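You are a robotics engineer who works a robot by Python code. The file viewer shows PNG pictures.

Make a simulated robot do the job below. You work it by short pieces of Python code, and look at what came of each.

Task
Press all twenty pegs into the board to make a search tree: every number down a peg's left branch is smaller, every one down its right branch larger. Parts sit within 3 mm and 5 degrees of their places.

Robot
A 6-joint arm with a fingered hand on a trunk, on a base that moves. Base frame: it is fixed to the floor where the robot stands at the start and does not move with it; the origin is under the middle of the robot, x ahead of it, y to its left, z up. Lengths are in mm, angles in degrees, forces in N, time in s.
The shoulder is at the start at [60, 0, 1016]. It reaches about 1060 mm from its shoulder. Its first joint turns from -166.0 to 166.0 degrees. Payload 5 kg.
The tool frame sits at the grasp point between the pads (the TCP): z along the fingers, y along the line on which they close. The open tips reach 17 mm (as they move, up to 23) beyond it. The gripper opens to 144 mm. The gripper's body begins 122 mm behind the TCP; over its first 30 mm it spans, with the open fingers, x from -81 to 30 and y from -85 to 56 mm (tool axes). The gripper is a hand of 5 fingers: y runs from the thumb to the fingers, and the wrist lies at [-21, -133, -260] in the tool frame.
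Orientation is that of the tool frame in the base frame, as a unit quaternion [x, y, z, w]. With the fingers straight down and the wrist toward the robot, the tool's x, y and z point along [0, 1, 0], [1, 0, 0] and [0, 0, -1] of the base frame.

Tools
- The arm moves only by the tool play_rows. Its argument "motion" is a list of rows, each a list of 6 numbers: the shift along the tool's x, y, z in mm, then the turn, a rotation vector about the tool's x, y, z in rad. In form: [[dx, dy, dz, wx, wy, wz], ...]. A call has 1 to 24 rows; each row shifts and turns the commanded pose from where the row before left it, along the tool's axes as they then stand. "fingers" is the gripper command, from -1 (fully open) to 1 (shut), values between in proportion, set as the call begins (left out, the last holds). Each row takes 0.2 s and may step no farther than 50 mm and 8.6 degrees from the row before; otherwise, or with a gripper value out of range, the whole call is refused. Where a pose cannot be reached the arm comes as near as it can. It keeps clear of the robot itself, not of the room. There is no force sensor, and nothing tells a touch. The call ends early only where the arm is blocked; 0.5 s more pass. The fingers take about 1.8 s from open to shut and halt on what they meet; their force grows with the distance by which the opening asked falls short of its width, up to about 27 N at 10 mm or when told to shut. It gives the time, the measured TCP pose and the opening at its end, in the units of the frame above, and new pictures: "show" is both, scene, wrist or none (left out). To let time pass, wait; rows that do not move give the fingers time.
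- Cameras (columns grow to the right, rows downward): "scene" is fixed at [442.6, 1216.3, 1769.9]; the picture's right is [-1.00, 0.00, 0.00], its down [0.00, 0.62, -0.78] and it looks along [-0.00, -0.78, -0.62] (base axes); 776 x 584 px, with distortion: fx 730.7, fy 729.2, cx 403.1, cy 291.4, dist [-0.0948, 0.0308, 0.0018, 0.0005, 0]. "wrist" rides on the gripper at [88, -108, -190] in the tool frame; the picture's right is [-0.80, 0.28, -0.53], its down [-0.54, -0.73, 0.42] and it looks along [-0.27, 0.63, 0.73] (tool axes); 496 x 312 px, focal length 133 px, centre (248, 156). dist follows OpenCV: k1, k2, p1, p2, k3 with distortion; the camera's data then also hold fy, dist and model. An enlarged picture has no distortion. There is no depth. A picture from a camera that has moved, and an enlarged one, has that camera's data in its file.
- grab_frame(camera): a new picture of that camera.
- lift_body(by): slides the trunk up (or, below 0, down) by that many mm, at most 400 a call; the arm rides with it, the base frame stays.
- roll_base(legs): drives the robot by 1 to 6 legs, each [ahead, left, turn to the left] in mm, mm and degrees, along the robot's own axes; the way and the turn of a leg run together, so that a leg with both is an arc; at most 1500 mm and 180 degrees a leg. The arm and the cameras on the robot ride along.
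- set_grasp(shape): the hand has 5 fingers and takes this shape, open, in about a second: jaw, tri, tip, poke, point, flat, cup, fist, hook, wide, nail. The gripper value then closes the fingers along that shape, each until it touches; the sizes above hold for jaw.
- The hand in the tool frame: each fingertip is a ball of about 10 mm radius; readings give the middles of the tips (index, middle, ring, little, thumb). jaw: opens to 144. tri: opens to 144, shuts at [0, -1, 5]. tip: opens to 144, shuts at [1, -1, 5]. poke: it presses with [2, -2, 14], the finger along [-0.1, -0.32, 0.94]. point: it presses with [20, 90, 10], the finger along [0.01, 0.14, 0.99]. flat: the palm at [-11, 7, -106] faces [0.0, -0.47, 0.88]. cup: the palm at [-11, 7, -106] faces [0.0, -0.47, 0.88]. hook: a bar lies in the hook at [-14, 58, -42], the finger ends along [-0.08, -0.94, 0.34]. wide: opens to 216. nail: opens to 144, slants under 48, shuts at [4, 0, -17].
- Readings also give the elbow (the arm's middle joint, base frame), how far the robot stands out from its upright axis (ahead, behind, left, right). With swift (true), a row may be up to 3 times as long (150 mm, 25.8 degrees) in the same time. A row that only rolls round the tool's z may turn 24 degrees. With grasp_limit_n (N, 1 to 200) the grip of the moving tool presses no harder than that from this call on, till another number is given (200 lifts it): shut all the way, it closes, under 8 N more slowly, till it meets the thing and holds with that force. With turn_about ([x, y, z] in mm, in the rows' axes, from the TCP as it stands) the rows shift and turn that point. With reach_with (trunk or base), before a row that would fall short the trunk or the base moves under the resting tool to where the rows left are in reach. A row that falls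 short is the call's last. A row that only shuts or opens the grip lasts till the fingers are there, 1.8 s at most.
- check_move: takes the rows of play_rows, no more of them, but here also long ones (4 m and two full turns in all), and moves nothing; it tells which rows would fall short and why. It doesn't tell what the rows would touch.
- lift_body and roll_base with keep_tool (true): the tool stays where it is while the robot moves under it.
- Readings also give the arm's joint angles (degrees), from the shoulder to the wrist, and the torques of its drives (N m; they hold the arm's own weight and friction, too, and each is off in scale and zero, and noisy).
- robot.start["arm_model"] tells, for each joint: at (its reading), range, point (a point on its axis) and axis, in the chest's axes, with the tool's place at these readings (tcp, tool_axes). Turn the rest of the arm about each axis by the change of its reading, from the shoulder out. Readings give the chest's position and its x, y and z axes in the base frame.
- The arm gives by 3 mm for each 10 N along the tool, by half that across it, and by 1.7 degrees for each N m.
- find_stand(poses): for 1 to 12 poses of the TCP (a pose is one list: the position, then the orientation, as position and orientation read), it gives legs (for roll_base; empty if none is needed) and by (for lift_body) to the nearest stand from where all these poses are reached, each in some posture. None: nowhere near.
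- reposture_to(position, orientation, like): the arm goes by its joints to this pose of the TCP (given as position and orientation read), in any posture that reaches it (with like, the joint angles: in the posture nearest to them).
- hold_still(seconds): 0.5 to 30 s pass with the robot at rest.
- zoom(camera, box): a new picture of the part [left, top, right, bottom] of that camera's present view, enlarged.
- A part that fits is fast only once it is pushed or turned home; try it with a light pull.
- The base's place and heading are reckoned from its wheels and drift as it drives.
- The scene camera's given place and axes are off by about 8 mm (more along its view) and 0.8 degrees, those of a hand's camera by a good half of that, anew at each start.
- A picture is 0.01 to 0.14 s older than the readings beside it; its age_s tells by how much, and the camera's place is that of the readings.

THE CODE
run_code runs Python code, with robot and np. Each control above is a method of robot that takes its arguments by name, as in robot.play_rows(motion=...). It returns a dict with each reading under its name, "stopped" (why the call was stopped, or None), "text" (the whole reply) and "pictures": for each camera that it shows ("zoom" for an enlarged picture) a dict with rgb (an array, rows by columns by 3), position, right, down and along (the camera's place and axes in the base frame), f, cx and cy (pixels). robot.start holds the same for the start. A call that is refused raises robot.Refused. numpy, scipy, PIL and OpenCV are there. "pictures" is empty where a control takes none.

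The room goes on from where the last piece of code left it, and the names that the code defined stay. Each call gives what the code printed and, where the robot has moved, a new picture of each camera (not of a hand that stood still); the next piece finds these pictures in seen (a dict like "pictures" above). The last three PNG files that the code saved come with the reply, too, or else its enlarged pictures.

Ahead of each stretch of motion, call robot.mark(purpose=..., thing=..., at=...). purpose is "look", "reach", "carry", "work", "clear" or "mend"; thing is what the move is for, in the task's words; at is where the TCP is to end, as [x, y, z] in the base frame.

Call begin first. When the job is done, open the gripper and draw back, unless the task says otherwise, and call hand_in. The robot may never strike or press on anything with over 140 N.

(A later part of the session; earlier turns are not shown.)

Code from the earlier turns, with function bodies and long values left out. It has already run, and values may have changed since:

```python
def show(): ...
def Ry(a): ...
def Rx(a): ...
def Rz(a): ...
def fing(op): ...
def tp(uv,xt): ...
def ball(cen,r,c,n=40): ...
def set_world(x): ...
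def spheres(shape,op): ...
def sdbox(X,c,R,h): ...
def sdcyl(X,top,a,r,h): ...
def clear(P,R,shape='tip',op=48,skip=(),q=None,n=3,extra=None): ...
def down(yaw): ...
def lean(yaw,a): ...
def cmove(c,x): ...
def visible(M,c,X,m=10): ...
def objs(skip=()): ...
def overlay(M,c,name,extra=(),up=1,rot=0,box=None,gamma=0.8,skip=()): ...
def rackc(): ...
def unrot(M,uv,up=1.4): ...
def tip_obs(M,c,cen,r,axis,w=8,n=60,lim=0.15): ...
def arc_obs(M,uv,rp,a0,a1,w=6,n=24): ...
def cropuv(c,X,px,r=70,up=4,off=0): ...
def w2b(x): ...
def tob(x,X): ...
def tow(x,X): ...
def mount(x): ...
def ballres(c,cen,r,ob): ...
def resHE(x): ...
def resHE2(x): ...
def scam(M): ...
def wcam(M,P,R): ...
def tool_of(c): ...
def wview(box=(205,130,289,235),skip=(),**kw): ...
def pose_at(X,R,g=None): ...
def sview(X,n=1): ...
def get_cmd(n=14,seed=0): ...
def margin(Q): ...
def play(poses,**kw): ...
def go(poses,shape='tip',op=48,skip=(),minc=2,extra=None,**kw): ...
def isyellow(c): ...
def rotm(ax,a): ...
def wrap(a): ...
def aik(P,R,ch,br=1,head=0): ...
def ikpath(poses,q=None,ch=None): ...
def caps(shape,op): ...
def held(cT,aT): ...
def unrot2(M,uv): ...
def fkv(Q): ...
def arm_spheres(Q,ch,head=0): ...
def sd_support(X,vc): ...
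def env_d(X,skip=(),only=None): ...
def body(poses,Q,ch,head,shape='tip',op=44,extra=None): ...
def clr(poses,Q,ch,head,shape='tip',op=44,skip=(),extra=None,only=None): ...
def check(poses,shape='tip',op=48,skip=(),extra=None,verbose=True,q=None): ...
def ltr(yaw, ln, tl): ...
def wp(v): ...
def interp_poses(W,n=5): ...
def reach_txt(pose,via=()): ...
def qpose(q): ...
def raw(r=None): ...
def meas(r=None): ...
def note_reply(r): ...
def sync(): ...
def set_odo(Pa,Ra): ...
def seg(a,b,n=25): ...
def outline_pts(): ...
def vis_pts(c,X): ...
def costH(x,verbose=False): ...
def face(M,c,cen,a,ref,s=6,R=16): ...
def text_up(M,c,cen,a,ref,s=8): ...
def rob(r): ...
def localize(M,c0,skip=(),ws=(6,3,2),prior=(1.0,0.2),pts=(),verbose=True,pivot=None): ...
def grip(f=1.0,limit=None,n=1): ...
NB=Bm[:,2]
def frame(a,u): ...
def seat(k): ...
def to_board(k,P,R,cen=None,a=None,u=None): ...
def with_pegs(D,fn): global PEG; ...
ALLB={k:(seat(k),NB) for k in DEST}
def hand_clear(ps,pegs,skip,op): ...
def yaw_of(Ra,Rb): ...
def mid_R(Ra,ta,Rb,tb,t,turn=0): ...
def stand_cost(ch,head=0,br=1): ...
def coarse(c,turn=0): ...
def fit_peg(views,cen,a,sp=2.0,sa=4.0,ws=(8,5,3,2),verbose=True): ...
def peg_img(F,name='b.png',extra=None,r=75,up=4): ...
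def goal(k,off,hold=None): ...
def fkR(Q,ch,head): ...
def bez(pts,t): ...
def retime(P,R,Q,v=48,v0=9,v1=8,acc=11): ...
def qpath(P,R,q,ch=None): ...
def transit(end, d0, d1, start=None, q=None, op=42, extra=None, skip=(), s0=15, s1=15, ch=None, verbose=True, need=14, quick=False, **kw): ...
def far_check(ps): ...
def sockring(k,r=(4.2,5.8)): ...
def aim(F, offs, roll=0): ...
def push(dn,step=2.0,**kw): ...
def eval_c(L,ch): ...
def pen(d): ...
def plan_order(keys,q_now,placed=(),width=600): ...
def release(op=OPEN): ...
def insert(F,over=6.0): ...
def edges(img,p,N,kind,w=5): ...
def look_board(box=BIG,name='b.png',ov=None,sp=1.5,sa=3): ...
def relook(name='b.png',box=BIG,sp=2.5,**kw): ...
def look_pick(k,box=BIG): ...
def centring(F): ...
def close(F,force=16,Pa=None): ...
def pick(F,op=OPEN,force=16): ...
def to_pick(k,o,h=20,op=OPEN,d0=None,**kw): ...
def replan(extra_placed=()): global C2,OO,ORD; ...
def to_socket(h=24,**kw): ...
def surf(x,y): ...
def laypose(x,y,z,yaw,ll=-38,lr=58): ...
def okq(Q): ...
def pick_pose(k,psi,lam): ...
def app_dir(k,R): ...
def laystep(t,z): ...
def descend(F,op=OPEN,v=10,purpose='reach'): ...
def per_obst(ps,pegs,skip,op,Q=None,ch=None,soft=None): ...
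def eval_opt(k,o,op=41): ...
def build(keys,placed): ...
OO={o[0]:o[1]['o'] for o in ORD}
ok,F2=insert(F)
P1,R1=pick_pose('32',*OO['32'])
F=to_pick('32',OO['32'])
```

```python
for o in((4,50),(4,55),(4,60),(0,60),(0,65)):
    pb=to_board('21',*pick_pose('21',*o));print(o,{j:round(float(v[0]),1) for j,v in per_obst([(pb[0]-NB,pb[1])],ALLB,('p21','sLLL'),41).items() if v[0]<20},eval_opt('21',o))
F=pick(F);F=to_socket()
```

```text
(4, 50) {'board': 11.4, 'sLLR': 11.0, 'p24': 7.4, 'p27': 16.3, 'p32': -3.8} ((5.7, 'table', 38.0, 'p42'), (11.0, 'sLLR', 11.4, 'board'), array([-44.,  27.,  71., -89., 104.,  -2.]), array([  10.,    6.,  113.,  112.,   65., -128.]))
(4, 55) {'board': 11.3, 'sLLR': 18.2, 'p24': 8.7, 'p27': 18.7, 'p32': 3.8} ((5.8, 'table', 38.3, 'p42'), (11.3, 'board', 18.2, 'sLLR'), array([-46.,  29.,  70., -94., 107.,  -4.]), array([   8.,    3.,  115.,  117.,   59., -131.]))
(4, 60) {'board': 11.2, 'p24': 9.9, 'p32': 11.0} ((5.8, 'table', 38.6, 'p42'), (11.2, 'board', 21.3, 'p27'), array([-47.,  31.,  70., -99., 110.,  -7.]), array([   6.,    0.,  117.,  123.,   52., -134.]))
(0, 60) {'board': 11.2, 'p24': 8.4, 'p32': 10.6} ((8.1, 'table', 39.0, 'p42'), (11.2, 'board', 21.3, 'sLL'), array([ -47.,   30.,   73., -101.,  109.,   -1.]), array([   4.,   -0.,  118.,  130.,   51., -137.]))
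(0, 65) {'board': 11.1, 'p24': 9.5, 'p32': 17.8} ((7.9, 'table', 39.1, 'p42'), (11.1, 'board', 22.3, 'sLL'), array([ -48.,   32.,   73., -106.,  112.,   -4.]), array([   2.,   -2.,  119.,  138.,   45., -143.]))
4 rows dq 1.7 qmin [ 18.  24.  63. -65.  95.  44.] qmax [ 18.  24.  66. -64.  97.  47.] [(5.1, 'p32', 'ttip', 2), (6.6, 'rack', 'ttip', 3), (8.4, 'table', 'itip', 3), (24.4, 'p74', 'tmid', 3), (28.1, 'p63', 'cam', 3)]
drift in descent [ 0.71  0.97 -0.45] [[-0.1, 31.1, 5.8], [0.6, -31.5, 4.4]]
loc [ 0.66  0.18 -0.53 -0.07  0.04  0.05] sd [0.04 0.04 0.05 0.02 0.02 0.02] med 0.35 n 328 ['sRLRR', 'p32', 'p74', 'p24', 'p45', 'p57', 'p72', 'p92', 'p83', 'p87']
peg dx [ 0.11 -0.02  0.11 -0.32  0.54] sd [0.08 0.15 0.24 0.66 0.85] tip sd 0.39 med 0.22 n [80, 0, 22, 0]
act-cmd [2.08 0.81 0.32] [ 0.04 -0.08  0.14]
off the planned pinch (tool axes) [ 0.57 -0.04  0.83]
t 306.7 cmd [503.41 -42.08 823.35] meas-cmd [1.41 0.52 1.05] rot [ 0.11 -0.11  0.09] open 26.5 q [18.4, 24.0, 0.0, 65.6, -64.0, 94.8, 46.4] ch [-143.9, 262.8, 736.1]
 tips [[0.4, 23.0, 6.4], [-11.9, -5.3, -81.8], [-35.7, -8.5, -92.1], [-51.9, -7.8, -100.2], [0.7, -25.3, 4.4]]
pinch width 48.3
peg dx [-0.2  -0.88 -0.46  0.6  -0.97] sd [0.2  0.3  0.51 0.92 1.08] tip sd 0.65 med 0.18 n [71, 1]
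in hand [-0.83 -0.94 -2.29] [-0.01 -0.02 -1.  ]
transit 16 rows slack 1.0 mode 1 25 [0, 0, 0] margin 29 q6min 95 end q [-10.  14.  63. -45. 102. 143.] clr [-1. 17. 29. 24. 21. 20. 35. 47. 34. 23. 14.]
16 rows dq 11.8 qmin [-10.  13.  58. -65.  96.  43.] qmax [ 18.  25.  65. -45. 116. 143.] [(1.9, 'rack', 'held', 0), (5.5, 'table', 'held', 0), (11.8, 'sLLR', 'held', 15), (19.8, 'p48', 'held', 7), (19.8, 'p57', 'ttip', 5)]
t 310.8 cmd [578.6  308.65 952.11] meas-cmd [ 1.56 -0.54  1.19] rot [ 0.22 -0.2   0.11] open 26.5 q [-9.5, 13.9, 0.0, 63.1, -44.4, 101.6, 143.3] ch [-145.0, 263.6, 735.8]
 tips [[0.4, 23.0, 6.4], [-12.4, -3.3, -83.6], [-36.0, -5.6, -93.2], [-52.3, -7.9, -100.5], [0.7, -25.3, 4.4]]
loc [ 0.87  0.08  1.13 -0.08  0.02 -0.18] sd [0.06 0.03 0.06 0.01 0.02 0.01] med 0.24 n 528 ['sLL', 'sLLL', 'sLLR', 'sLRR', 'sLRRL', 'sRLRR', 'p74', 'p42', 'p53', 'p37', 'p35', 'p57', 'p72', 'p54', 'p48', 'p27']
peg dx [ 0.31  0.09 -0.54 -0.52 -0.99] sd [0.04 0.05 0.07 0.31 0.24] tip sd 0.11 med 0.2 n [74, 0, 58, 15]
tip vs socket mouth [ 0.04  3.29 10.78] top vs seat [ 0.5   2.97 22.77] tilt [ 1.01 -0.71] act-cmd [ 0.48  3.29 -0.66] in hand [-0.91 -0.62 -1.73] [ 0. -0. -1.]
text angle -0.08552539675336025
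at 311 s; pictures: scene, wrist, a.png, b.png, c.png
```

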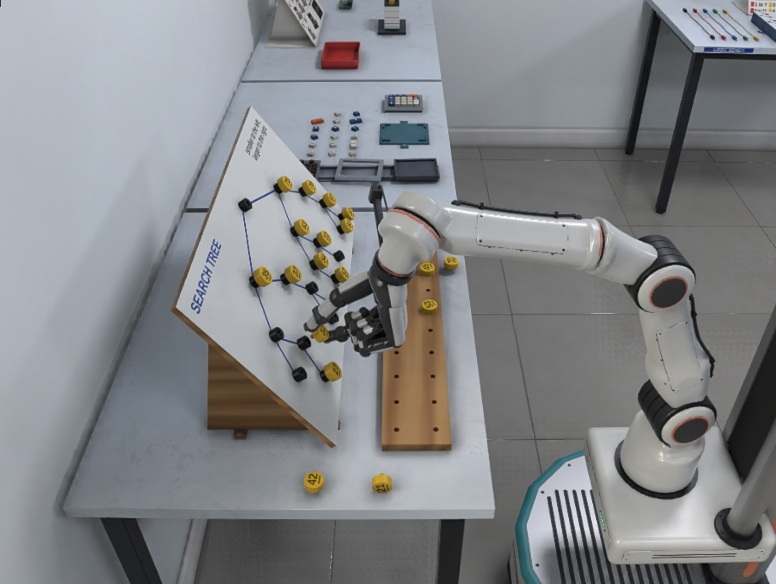

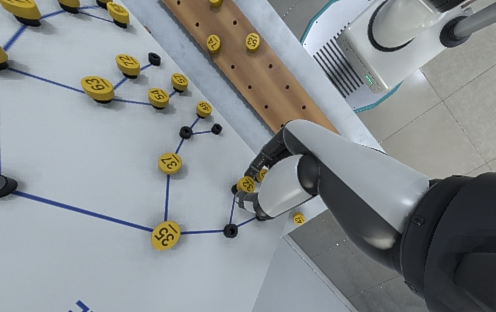

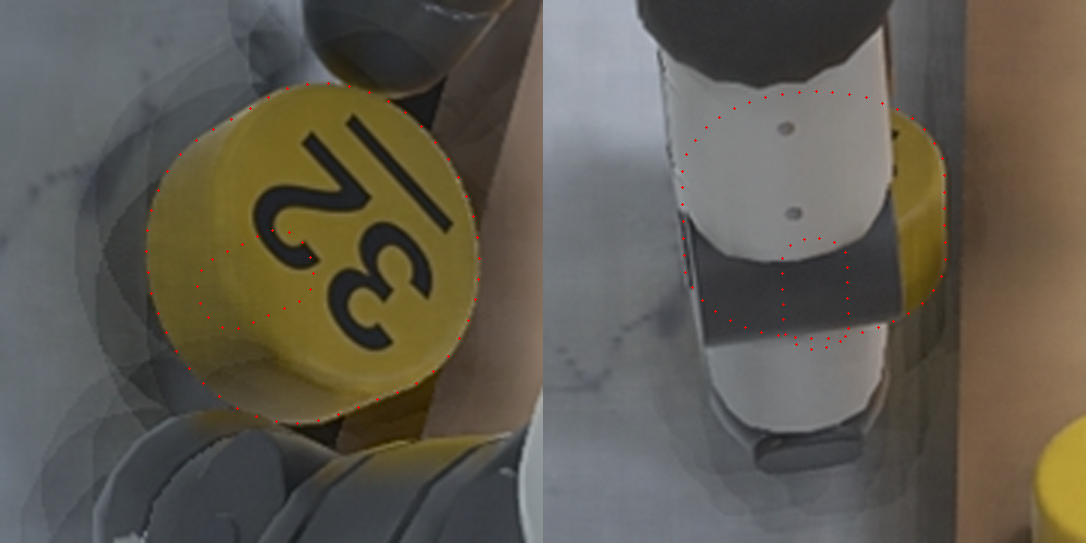

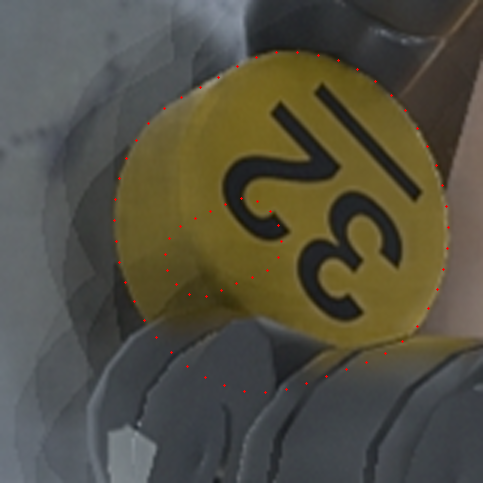

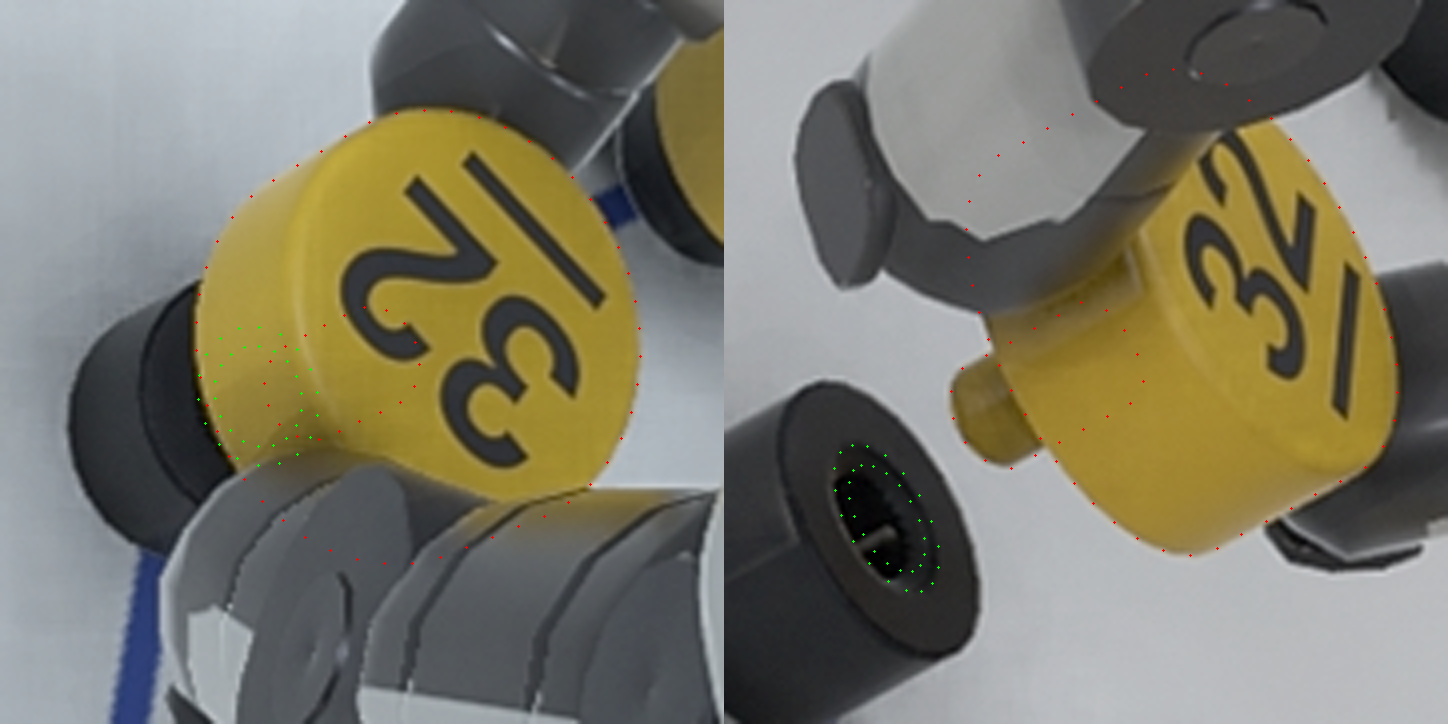

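```python
ok,F2=insert(F);assert ok
release();F=to_pick('74',OO['74'])
```

```text
14 rows dq 1.9 qmin [-10.  15.  60. -46. 102. 144.] qmax [-10.  18.  62. -46. 103. 144.] [(5.8, 'board', 'itip', 9), (20.7, 'p27', 'idip', 9), (26.7, 'sLL', 'ttip', 9), (28.7, 'sLLRL', 'itip', 9), (49.4, 'sLLL', 'ttip', 9)]
t 313.9 cmd [594.52 309.32 937.34] meas-cmd [ 2.44 -1.21  0.96] rot [-0.03 -0.11  0.07] open 27.6 q [-9.8, 17.3, 0.0, 60.6, -45.6, 101.9, 144.0] ch [-144.6, 263.7, 735.8]
 tips [[1.4, 20.6, 4.4], [-12.4, -3.3, -83.6], [-36.0, -5.6, -93.2], [-52.3, -7.9, -100.5], [0.8, -25.2, 4.0]]
loc [ 1.07  0.64  0.06 -0.09  0.1  -0.08] sd [0.05 0.03 0.05 0.01 0.02 0.01] med 0.26 n 519 ['sLL', 'sLLL', 'sLLR', 'sLRR', 'sLRRL', 'sRLRR', 'p74', 'p42', 'p53', 'p37', 'p35', 'p57', 'p72', 'p54', 'p48', 'p27']
peg dx [ 0.22  0.07  0.52 -0.12 -0.37] sd [0.04 0.05 0.08 0.41 0.29] tip sd 0.15 med 0.19 n [72, 0, 65, 0]
tip vs socket mouth [ -0.04   0.07 -12.28] top vs seat [ 0.08  0.1  -0.28] tilt [0.28 0.06] act-cmd [ 0.61  2.84 -2.29] in hand [-0.77 -1.14 -1.85] [ 0.01  0.   -1.  ]
32 SEATED
option ((13.3, 'rack', 22.3, 'table'), (14.5, 'board', 14.7, 'p57'), array([ 12.,  17.,  73., -71., 107.,  55.]), array([ 20.,   2.,  99., -49.,  38., 116.]))
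transit 14 rows slack 1.0 mode 1 25 [0, 0, 0] margin 28 q6min 102 end q [ 12.  18.  70. -73. 110.  52.] clr [ 2. 10. 16. 27. 56. 52. 45. 43. 30. 22. 15.]
14 rows dq 12.4 qmin [-10.  15.  60. -73. 103.  51.] qmax [ 12.  18.  70. -46. 123. 144.] [(3.6, 'p32', 'ttip', 0), (13.9, 'p74', 'itip', 13), (16.1, 'sLLR', 'ttip', 0), (21.0, 'p27', 'itip', 0), (21.3, 'rack', 'itip', 13)]
t 319.2 cmd [461.17  26.58 854.18] meas-cmd [ 1.98 -0.32 -0.58] rot [ 0.1  -0.12 -0.01] open 42.0 q [12.1, 17.7, 0.0, 70.1, -72.5, 110.1, 51.6] ch [-145.0, 263.1, 735.8]
 tips [[0.0, 31.2, 5.1], [-12.3, -6.1, -67.3], [-36.4, -9.3, -79.1], [-50.8, -12.6, -88.6], [0.2, -32.1, 3.5]]
loc [ 0.26  1.12  1.06 -0.07  0.03  0.06] sd [0.03 0.04 0.06 0.02 0.02 0.01] med 0.31 n 341 ['sRLRR', 'p74', 'p45', 'p53', 'p57', 'p72', 'p92', 'p83', 'p54', 'p48', 'p87']
peg dx [ 0.04 -0.09  0.02  0.01  0.01] sd [0.07 0.09 0.11 0.57 0.52] tip sd 0.2 med 0.14 n [66, 2, 48, 2]
act-cmd [2.24 0.8  0.48] [ 0.04 -0.1   0.05]
at 319 s; pictures: scene, wrist, b.png, a.png
```

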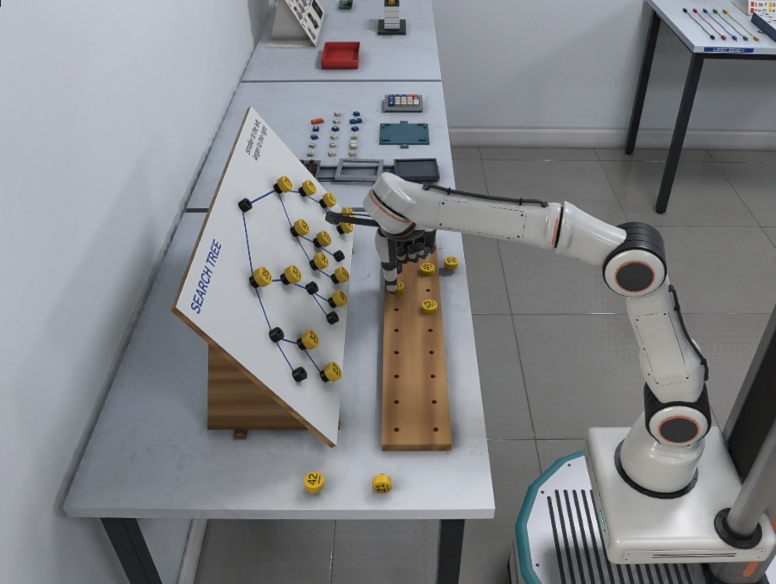

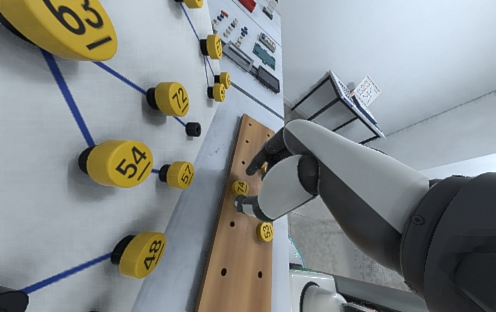

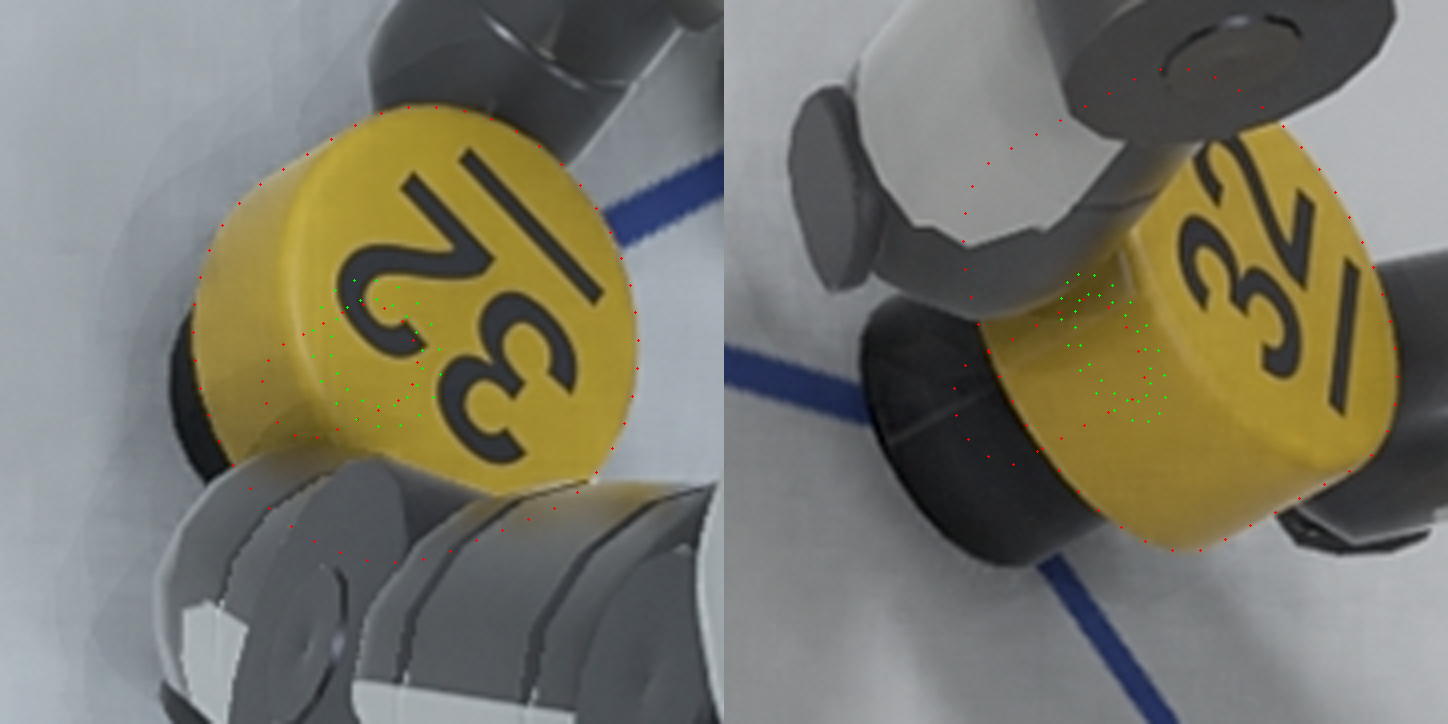

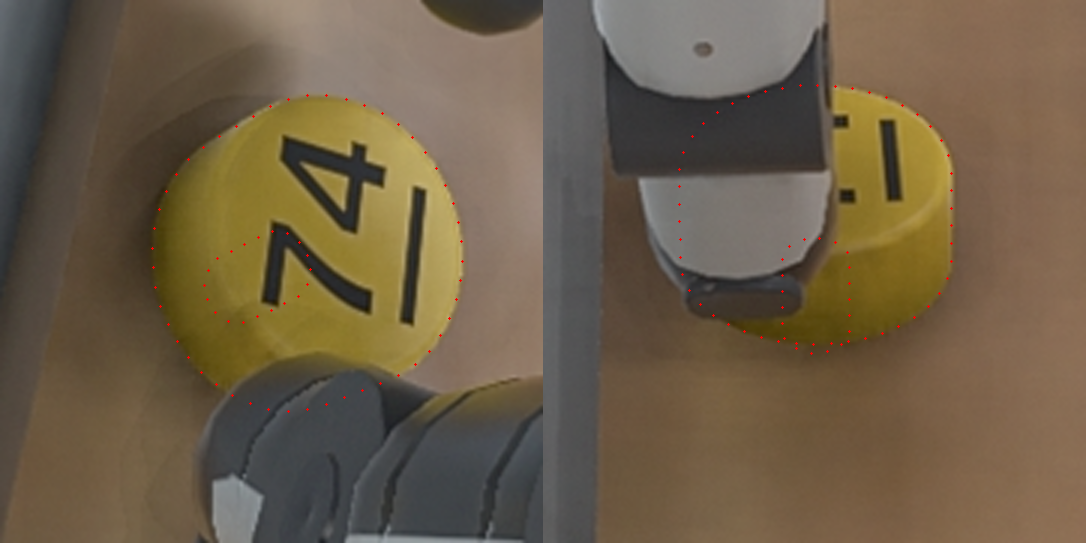

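```python
F=pick(F);F=to_socket()
```

```text
4 rows dq 1.5 qmin [ 12.  17.  71. -72. 107.  53.] qmax [ 12.  17.  74. -71. 109.  55.] [(0.8, 'rack', 'itip', 3), (4.7, 'p74', 'ttip', 3), (18.8, 'table', 'itip', 3), (37.4, 'p45', 'idip', 3), (50.3, 'p53', 'ttip', 3)]
drift in descent [-0.66  0.5   1.58] [[0.0, 31.2, 5.1], [0.2, -32.1, 3.5]]
t 321.8 cmd [458.93  25.78 833.7 ] meas-cmd [ 1.12 -0.01  1.  ] rot [ 0.1  -0.12 -0.01] open 26.9 q [12.2, 17.0, 0.0, 73.9, -70.9, 106.6, 55.1] ch [-145.1, 263.1, 735.8]
 tips [[0.7, 21.5, 5.9], [-12.0, -5.2, -70.4], [-36.7, -9.0, -82.1], [-50.5, -10.9, -90.9], [0.8, -24.3, 3.7]]
pinch width 45.8
peg dx [ 0.71 -0.54  0.08  0.7   3.1 ] sd [0.19 0.28 0.5  0.81 0.86] tip sd 0.55 med 0.23 n [67, 2]
in hand [ 0.63 -0.22  2.79] [-0.01  0.05 -1.  ]
transit 12 rows slack 1.0 mode 1 25 [0, 0, 0] margin 19 q6min 43 end q [ 19.  -1. 100. -54.  43. 117.] clr [-13.  10.  21.  32.  43.  54.  50.  42.  33.  23.  14.]
12 rows dq 10.0 qmin [ 12.  -2.  71. -72.  43.  52.] qmax [ 19.  17. 100. -51. 110. 117.] [(-7.2, 'rack', 'held', 0), (10.7, 'table', 'held', 0), (11.8, 'sRLRR', 'held', 11), (26.0, 'board', 'held', 11), (28.9, 'p57', 'ttip', 11)]
t 324.6 cmd [541.44 -14.51 902.41] meas-cmd [1.19 0.75 0.49] rot [ 0.49 -0.19 -0.  ] open 26.6 q [19.3, -0.9, 0.0, 100.1, -52.9, 43.1, 116.5] ch [-145.2, 263.1, 735.8]
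 tips [[1.3, 21.0, 4.8], [-11.5, -2.7, -84.2], [-36.2, -6.2, -93.1], [-51.7, -8.4, -99.2], [0.8, -24.6, 4.9]]
loc [ 0.7   0.09 -0.03 -0.26 -0.11 -0.02] sd [0.07 0.05 0.09 0.03 0.05 0.03] med 0.24 n 364 ['sRLRR', 'p57', 'p75', 'p72', 'p92', 'p83', 'p54', 'p63', 'p87', 'p78']
peg dx [ 0.31  0.09 -0.42  1.56  2.12] sd [0.06 0.11 0.13 0.38 0.47] tip sd 0.2 med 0.19 n [68, 4, 40, 10]
tip vs socket mouth [-0.21  0.91 10.23] top vs seat [-1.12  1.48 22.21] tilt [-2.    1.27] act-cmd [-0.81  1.47 -1.3 ] in hand [ 0.57 -0.54  3.27] [ 0.01  0.01 -1.  ]
text angle -0.9319399990502407
at 325 s; pictures: scene, wrist, b.png, c.png
```

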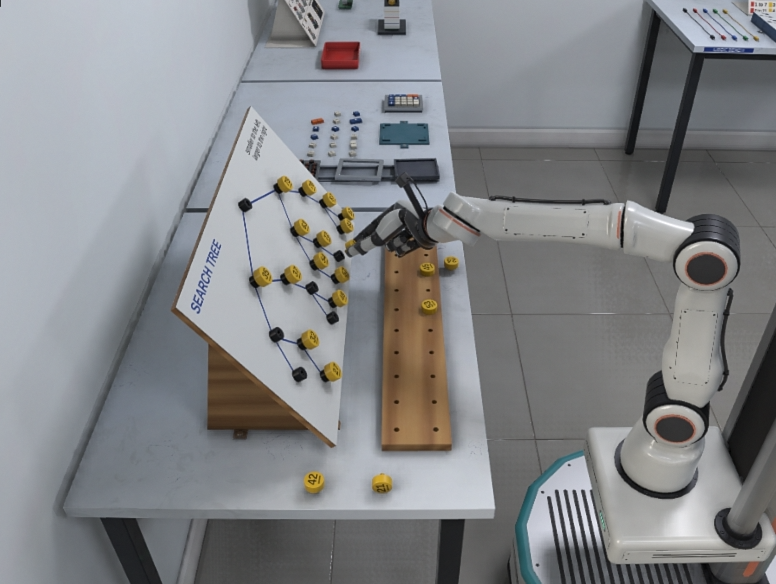

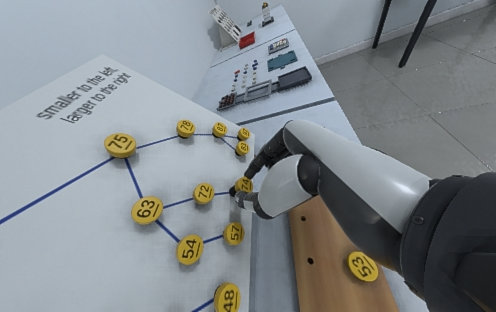

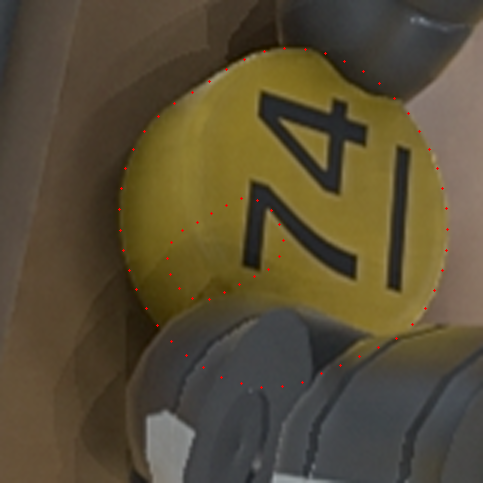

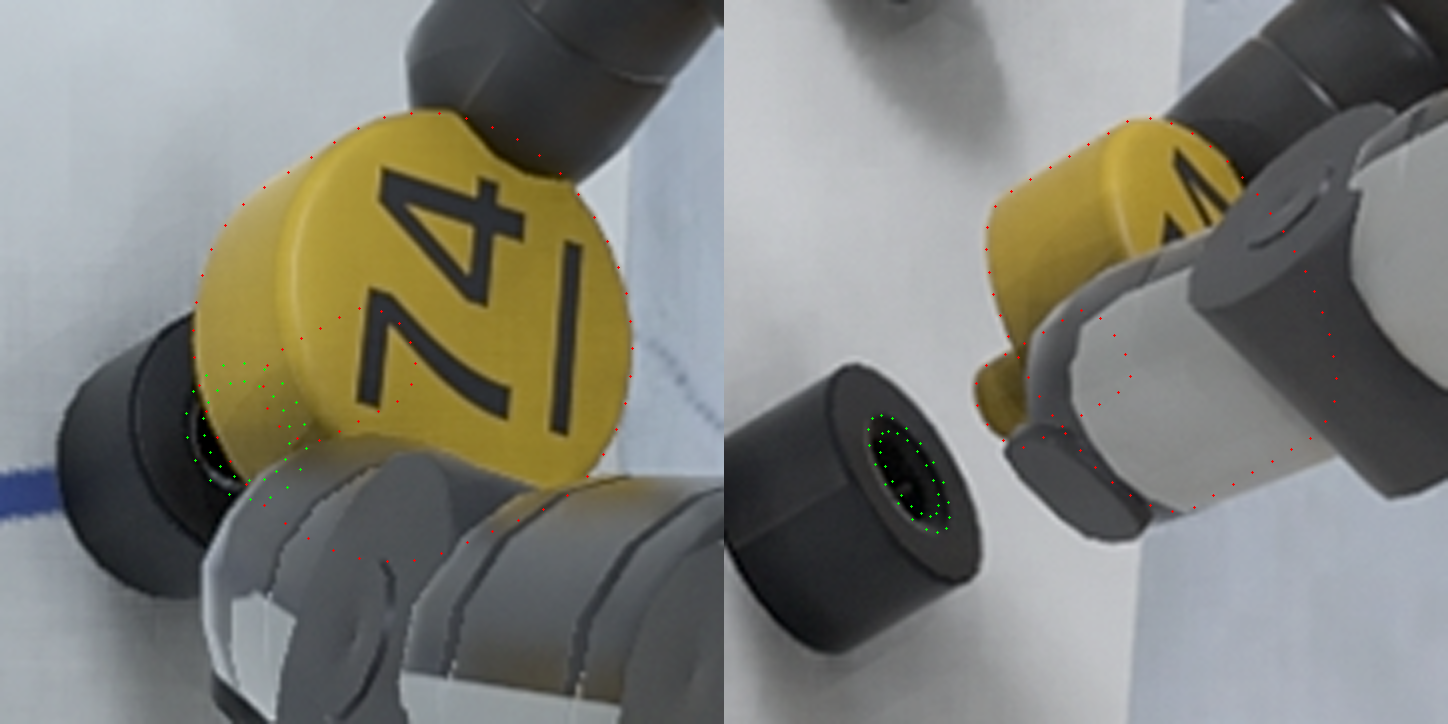

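```python
ok,F2=insert(F);assert ok
for o in((-15,20),(-10,20),(-10,30),(-15,30),(-20,20),(-20,10)):
    pb=to_board('42',*pick_pose('42',*o));print(o,{j:round(float(v[0]),1) for j,v in per_obst([(pb[0]-NB,pb[1])],ALLB,('p42','sLRRL'),41).items() if v[0]<20},eval_opt('42',o))
for o in((-115,0),(-105,0),(-95,0),(-85,0),(-75,0)):
    pb=to_board('45',*pick_pose('45',*o));print(o,{j:round(float(v[0]),1) for j,v in per_obst([(pb[0]-NB,pb[1])],ALLB,('p45','sLRR'),41).items() if v[0]<20},eval_opt('45',o))
for o in((-85,0),(-65,0),(-45,0),(0,0),(30,0)): print(o,eval_opt('53',o))
```

```text
14 rows dq 4.5 qmin [ 20.  -1. 100. -52.  38. 116.] qmax [ 21.   2. 101. -50.  39. 119.] [(11.6, 'board', 'ttip', 9), (16.5, 'p57', 'tmid', 9), (27.7, 'sRLLR', 'ttip', 9), (31.4, 'p72', 'ttip', 9), (37.3, 'p83', 'idip', 9)]
t 327.6 cmd [557.84 -15.63 889.04] meas-cmd [ 1.79 -0.64 -0.64] rot [ 0.32 -0.22  0.09] open 27.2 q [20.2, 1.1, 0.0, 100.4, -50.9, 37.7, 117.7] ch [-144.2, 262.5, 735.9]
 tips [[1.3, 21.0, 4.8], [-11.5, -2.7, -84.2], [-36.2, -6.2, -93.1], [-51.7, -8.4, -99.2], [2.3, -24.4, 4.3]]
loc [ 0.81  1.23  0.16 -0.12 -0.07 -0.09] sd [0.07 0.04 0.07 0.03 0.04 0.03] med 0.25 n 344 ['p57', 'p75', 'p72', 'p92', 'p83', 'p54', 'p63', 'p87', 'p78']
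peg dx [ 0.37  0.3   0.28  0.44 -0.32] sd [0.07 0.12 0.14 0.48 0.5 ] tip sd 0.22 med 0.17 n [70, 2, 43, 0]
tip vs socket mouth [ -0.08  -0.1  -12.12] top vs seat [ 0.06  0.1  -0.12] tilt [0.31 0.43] act-cmd [-0.56  1.09 -2.41] in hand [ 0.98 -0.91  3.41] [ 0.01  0.02 -1.  ]
74 SEATED
(-15, 20) {'board': 10.7, 'sLRR': 16.4, 'p45': 6.3} ((12.5, 'table', 12.8, 'board'), (10.7, 'board', 16.4, 'sLRR'), array([-32.,  38.,  46., -70.,  99.,  10.]), array([  -0.,   -9.,  126., -149.,   41.,  131.]))
(-10, 20) {'board': 10.7, 'sLRR': 17.9, 'p45': 9.2} ((12.5, 'table', 14.9, 'board'), (10.7, 'board', 17.9, 'sLRR'), array([-31.,  34.,  51., -66.,  93.,  10.]), array([   2.,   -9.,  128., -158.,   41.,  135.]))
(-10, 30) {'board': 10.7, 'sLRR': 18.0, 'p45': 10.3} ((12.5, 'table', 30.1, 'board'), (10.7, 'board', 18.0, 'sLRR'), array([-34.,  42.,  42., -78., 104.,   0.]), array([  -5.,   -6.,  125., -145.,   52.,  113.]))
(-15, 30) {'board': 10.7, 'sLRR': 16.5, 'p45': 7.0} ((12.5, 'table', 27.7, 'board'), (10.7, 'board', 16.5, 'sLRR'), array([-34.,  47.,  32., -83., 112.,  -3.]), array([  -6.,   -5.,  123., -137.,   53.,  110.]))
(-20, 20) {'board': 10.7, 'sLRR': 15.5, 'p45': 3.8} ((11.0, 'board', 12.5, 'table'), (10.7, 'board', 15.5, 'sLRR'), array([-32.,  41.,  40., -74., 106.,   9.]), array([  -2.,   -8.,  125., -141.,   42.,  127.]))
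(-20, 10) {'board': 10.7, 'sLRR': 15.5, 'p45': 3.6} ((-2.7, 'board', 12.5, 'table'), (10.7, 'board', 15.5, 'sLRR'), array([-29.,  32.,  53., -62.,  92.,  21.]), array([   5.,  -10.,  127., -163.,   34.,  157.]))
(-115, 0) {'board': 14.5, 'p37': 13.4, 'p48': 14.6} ((13.3, 'rack', 15.3, 'p24'), (13.5, 'p37', 14.5, 'board'), array([ 20.,  15.,  76., -74., 112.,  59.]), array([  1.,  10.,  75., -51.,  82., 125.]))
(-105, 0) {'board': 14.5, 'p37': 17.2, 'p54': 18.0} ((13.3, 'rack', 20.5, 'p24'), (14.5, 'board', 17.3, 'p37'), array([ 20.,  11.,  81., -69., 102.,  56.]), array([ -1.,   7.,  81., -55.,  75., 125.]))
(-95, 0) {'board': 14.5, 'p54': 13.3} ((13.3, 'rack', 22.3, 'table'), (13.3, 'p54', 14.5, 'board'), array([ 21.,   8.,  86., -64.,  93.,  52.]), array([ -2.,   5.,  86., -60.,  69., 125.]))
(-85, 0) {'board': 14.5, 'p54': 10.4} ((13.3, 'rack', 22.3, 'table'), (10.5, 'p54', 14.5, 'board'), array([ 22.,   4.,  90., -59.,  84.,  46.]), array([ -2.,   2.,  92., -65.,  62., 125.]))
(-75, 0) {'board': 14.5, 'p54': 9.7} ((13.3, 'rack', 22.3, 'table'), (9.8, 'p54', 14.5, 'board'), array([ 24.,   1.,  93., -52.,  75.,  38.]), array([ -2.,   0.,  97., -71.,  56., 126.]))
(-85, 0) ((13.3, 'rack', 22.3, 'table'), (14.5, 'board', 86.1, 'p63'), array([  7.,  -1.,  96., -65.,  94.,  55.]), array([  2.,  41., -50., -65., 104.,  83.]))
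(-65, 0) ((13.3, 'rack', 22.3, 'table'), (14.5, 'board', 82.8, 'p63'), array([ 11.,  -8., 103., -54.,  77.,  41.]), array([  2.,  28.,  38., -61.,  76.,  87.]))
(-45, 0) ((13.3, 'rack', 22.3, 'table'), (14.5, 'board', 86.6, 'p63'), array([ 17., -12., 107., -38.,  63.,  19.]), array([  4.,  18.,  58., -60.,  52.,  88.]))
(0, 0) ((13.3, 'rack', 22.3, 'table'), (14.5, 'board', 76.0, 'p37'), array([ 32.,  -9., 104.,   5.,  64., -57.]), array([ 13.,  11.,  76., -20.,   6.,  38.]))
(30, 0) ((13.3, 'rack', 22.3, 'table'), (14.5, 'board', 84.5, 'p63'), array([ 37.,   1.,  94.,  10.,  86., -99.]), array([ 21.,  14.,  71.,  78.,  27., -94.]))
at 328 s; pictures: scene, wrist, b.png
```

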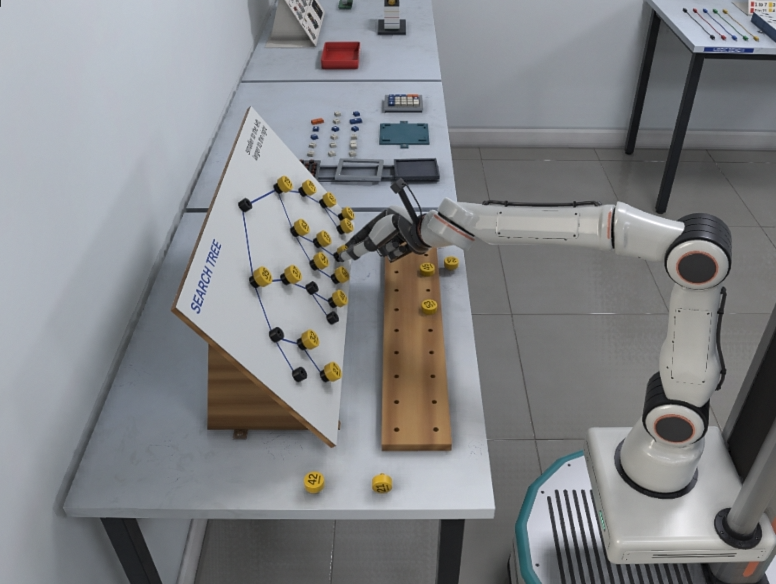

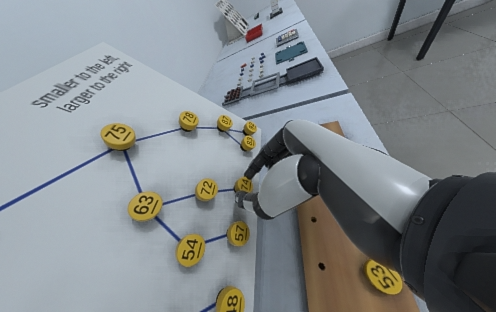

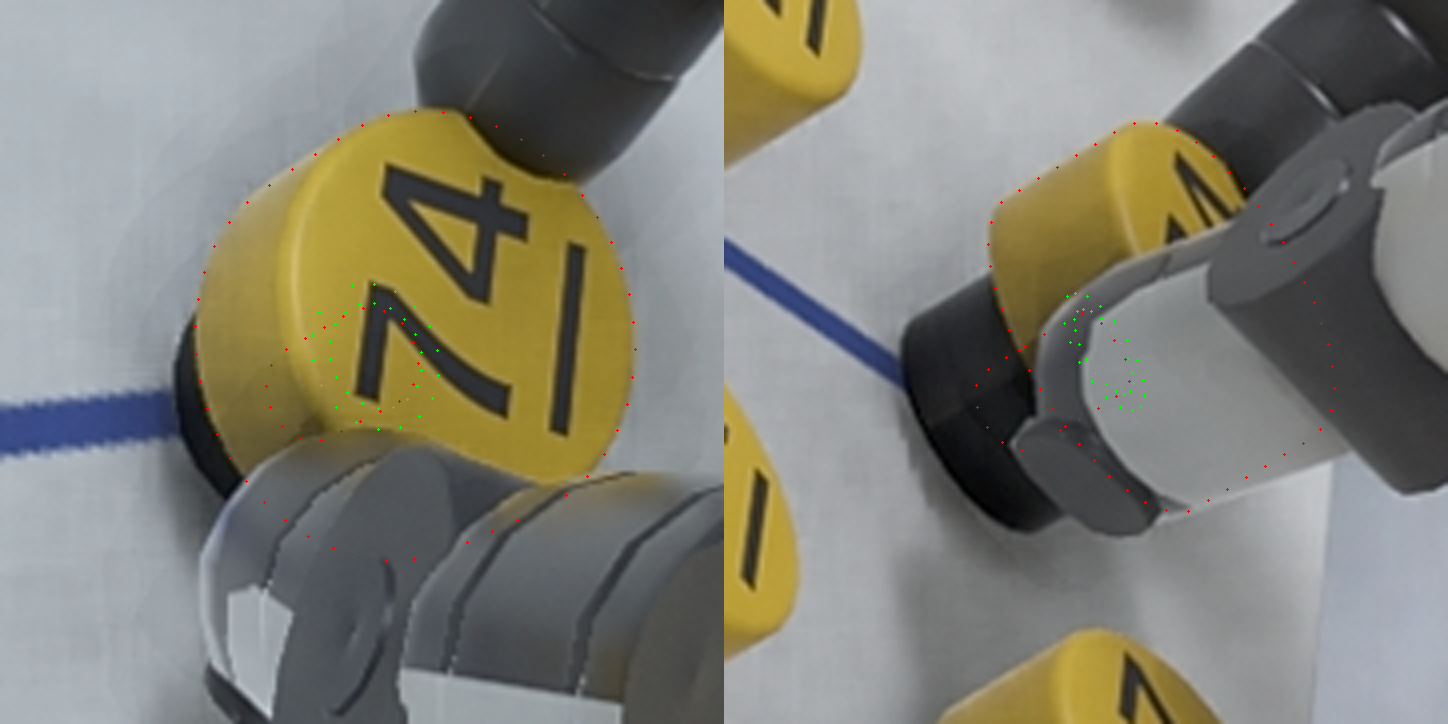

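```python
OO.update({'45':(-100,0),'42':(-10,30),'21':(1,63)});release();F=to_pick('45',OO['45'])
```

```text
option ((13.3, 'rack', 22.3, 'table'), (14.5, 'board', 15.5, 'p54'), array([ 21.,   9.,  84., -67.,  97.,  54.]), array([ -1.,   6.,  84., -58.,  72., 125.]))
transit 11 rows slack 1.0 mode 1 25 [0, 0, 0] margin 19 q6min 38 end q [ 21.  10.  81. -68. 100.  51.] clr [ 4. 16. 27. 41. 58. 63. 52. 40. 31. 23. 15.]
11 rows dq 10.7 qmin [ 20.  -2.  80. -68.  38.  50.] qmax [ 22.  10. 101. -47. 101. 117.] [(7.8, 'p74', 'ttip', 0), (13.9, 'p45', 'itip', 10), (20.5, 'p57', 'ttip', 0), (21.1, 'sRLRR', 'ttip', 0), (21.3, 'rack', 'itip', 10)]
t 331.8 cmd [395.91 -37.07 854.18] meas-cmd [ 2.51  0.06 -0.58] rot [ 0.09 -0.24  0.11] open 42.5 q [20.7, 9.5, 0.0, 80.8, -67.3, 100.1, 51.1] ch [-144.5, 262.5, 736.1]
 tips [[0.4, 31.3, 6.3], [-12.8, -6.0, -67.1], [-35.6, -9.9, -78.1], [-51.9, -11.9, -88.5], [0.1, -32.0, 4.3]]
loc [-0.62  0.6   0.86 -0.05 -0.14 -0.06] sd [0.05 0.08 0.12 0.06 0.05 0.04] med 0.27 n 177 ['p24', 'p45', 'p92', 'p83', 'p87', 'p74']
peg dx [-0.   -0.04 -0.03  0.09  0.53] sd [0.06 0.09 0.12 0.55 0.5 ] tip sd 0.21 med 0.15 n [67, 0, 59, 4]
act-cmd [1.9  0.66 0.28] [ 0.04 -0.37  0.05]
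at 332 s; pictures: scene, wrist, a.png
```

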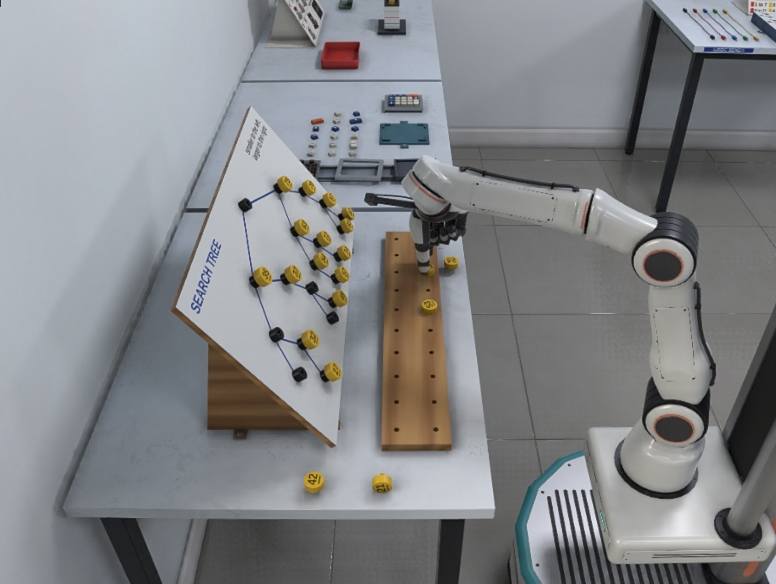

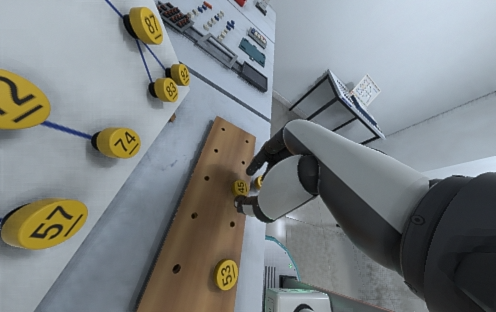

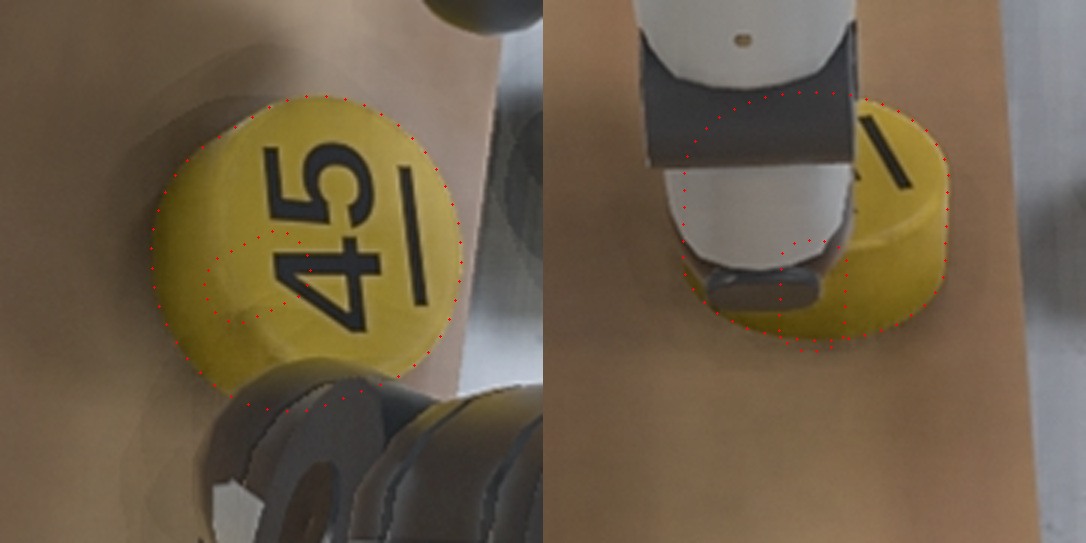

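```python
F=pick(F);F=to_socket()
```

```text
4 rows dq 1.3 qmin [ 21.   9.  82. -67.  97.  52.] qmax [ 21.   9.  84. -66.  99.  54.] [(1.0, 'rack', 'itip', 3), (4.9, 'p45', 'ttip', 3), (19.0, 'table', 'itip', 3), (21.3, 'p24', 'itip', 3), (57.5, 'p53', 'tmid', 3)]
drift in descent [-1.4  -0.64  1.18] [[0.3, 31.0, 4.7], [0.1, -32.0, 4.3]]
t 334.3 cmd [394.01 -37.73 833.9 ] meas-cmd [ 0.81 -0.38  0.6 ] rot [-0.14 -0.33 -0.01] open 25.7 q [20.8, 9.0, 0.0, 84.2, -66.3, 96.9, 54.2] ch [-144.6, 262.5, 736.0]
 tips [[1.2, 20.6, 5.8], [-12.1, -6.3, -71.4], [-35.3, -9.6, -81.6], [-51.1, -10.6, -92.2], [0.7, -25.3, 3.2]]
pinch width 45.9
peg dx [ 0.68 -0.91  0.42  0.83  2.24] sd [0.23 0.34 0.56 1.01 1.21] tip sd 0.66 med 0.2 n [49, 0]
in hand [ 0.59 -0.68  3.13] [-0.01  0.04 -1.  ]
transit 12 rows slack 1.0 mode 1 25 [0, 0, 0] margin 24 q6min 78 end q [ -2.   4.  83. -60.  78. 122.] clr [-13.  10.  24.  41.  59.  72.  56.  40.  38.  24.  14.]
12 rows dq 11.3 qmin [ -2.   3.  80. -67.  78.  51.] qmax [ 21.   9.  83. -58. 100. 122.] [(-7.2, 'rack', 'held', 0), (10.7, 'table', 'held', 0), (11.8, 'sLRR', 'held', 11), (24.8, 'p24', 'itip', 0), (26.0, 'board', 'held', 11)]
t 337.1 cmd [575.74 159.4  955.06] meas-cmd [2.26 0.01 1.24] rot [ 0.03  0.14 -0.13] open 25.3 q [-1.8, 4.4, 0.0, 82.5, -60.0, 77.9, 121.3] ch [-144.3, 262.9, 736.0]
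 tips [[1.2, 20.6, 5.8], [-11.8, -3.7, -82.8], [-36.0, -6.9, -92.8], [-51.7, -7.6, -100.2], [-0.1, -24.4, 3.8]]
loc [-0.19  0.55 -0.05 -0.05  0.03 -0.  ] sd [0.08 0.05 0.11 0.02 0.02 0.02] med 0.2 n 519 ['s0', 'sLRR', 'p24', 'p37', 'p57', 'p75', 'p72', 'p92', 'p83', 'p54', 'p63', 'p48', 'p87', 'p78', 'p74']
peg dx [ 0.29 -0.35 -0.64  2.35  0.83] sd [0.06 0.09 0.12 0.52 0.67] tip sd 0.27 med 0.18 n [65, 0, 46, 0]
tip vs socket mouth [ 0.17  0.9  10.4 ] top vs seat [-0.26  2.04 22.38] tilt [-0.94  2.53] act-cmd [-0.54  2.17 -1.02] in hand [ 0.63 -0.41  3.75] [ 0.02  0.01 -1.  ]
text angle 0.9788713577887908
at 337 s; pictures: scene, wrist, b.png, c.png
```

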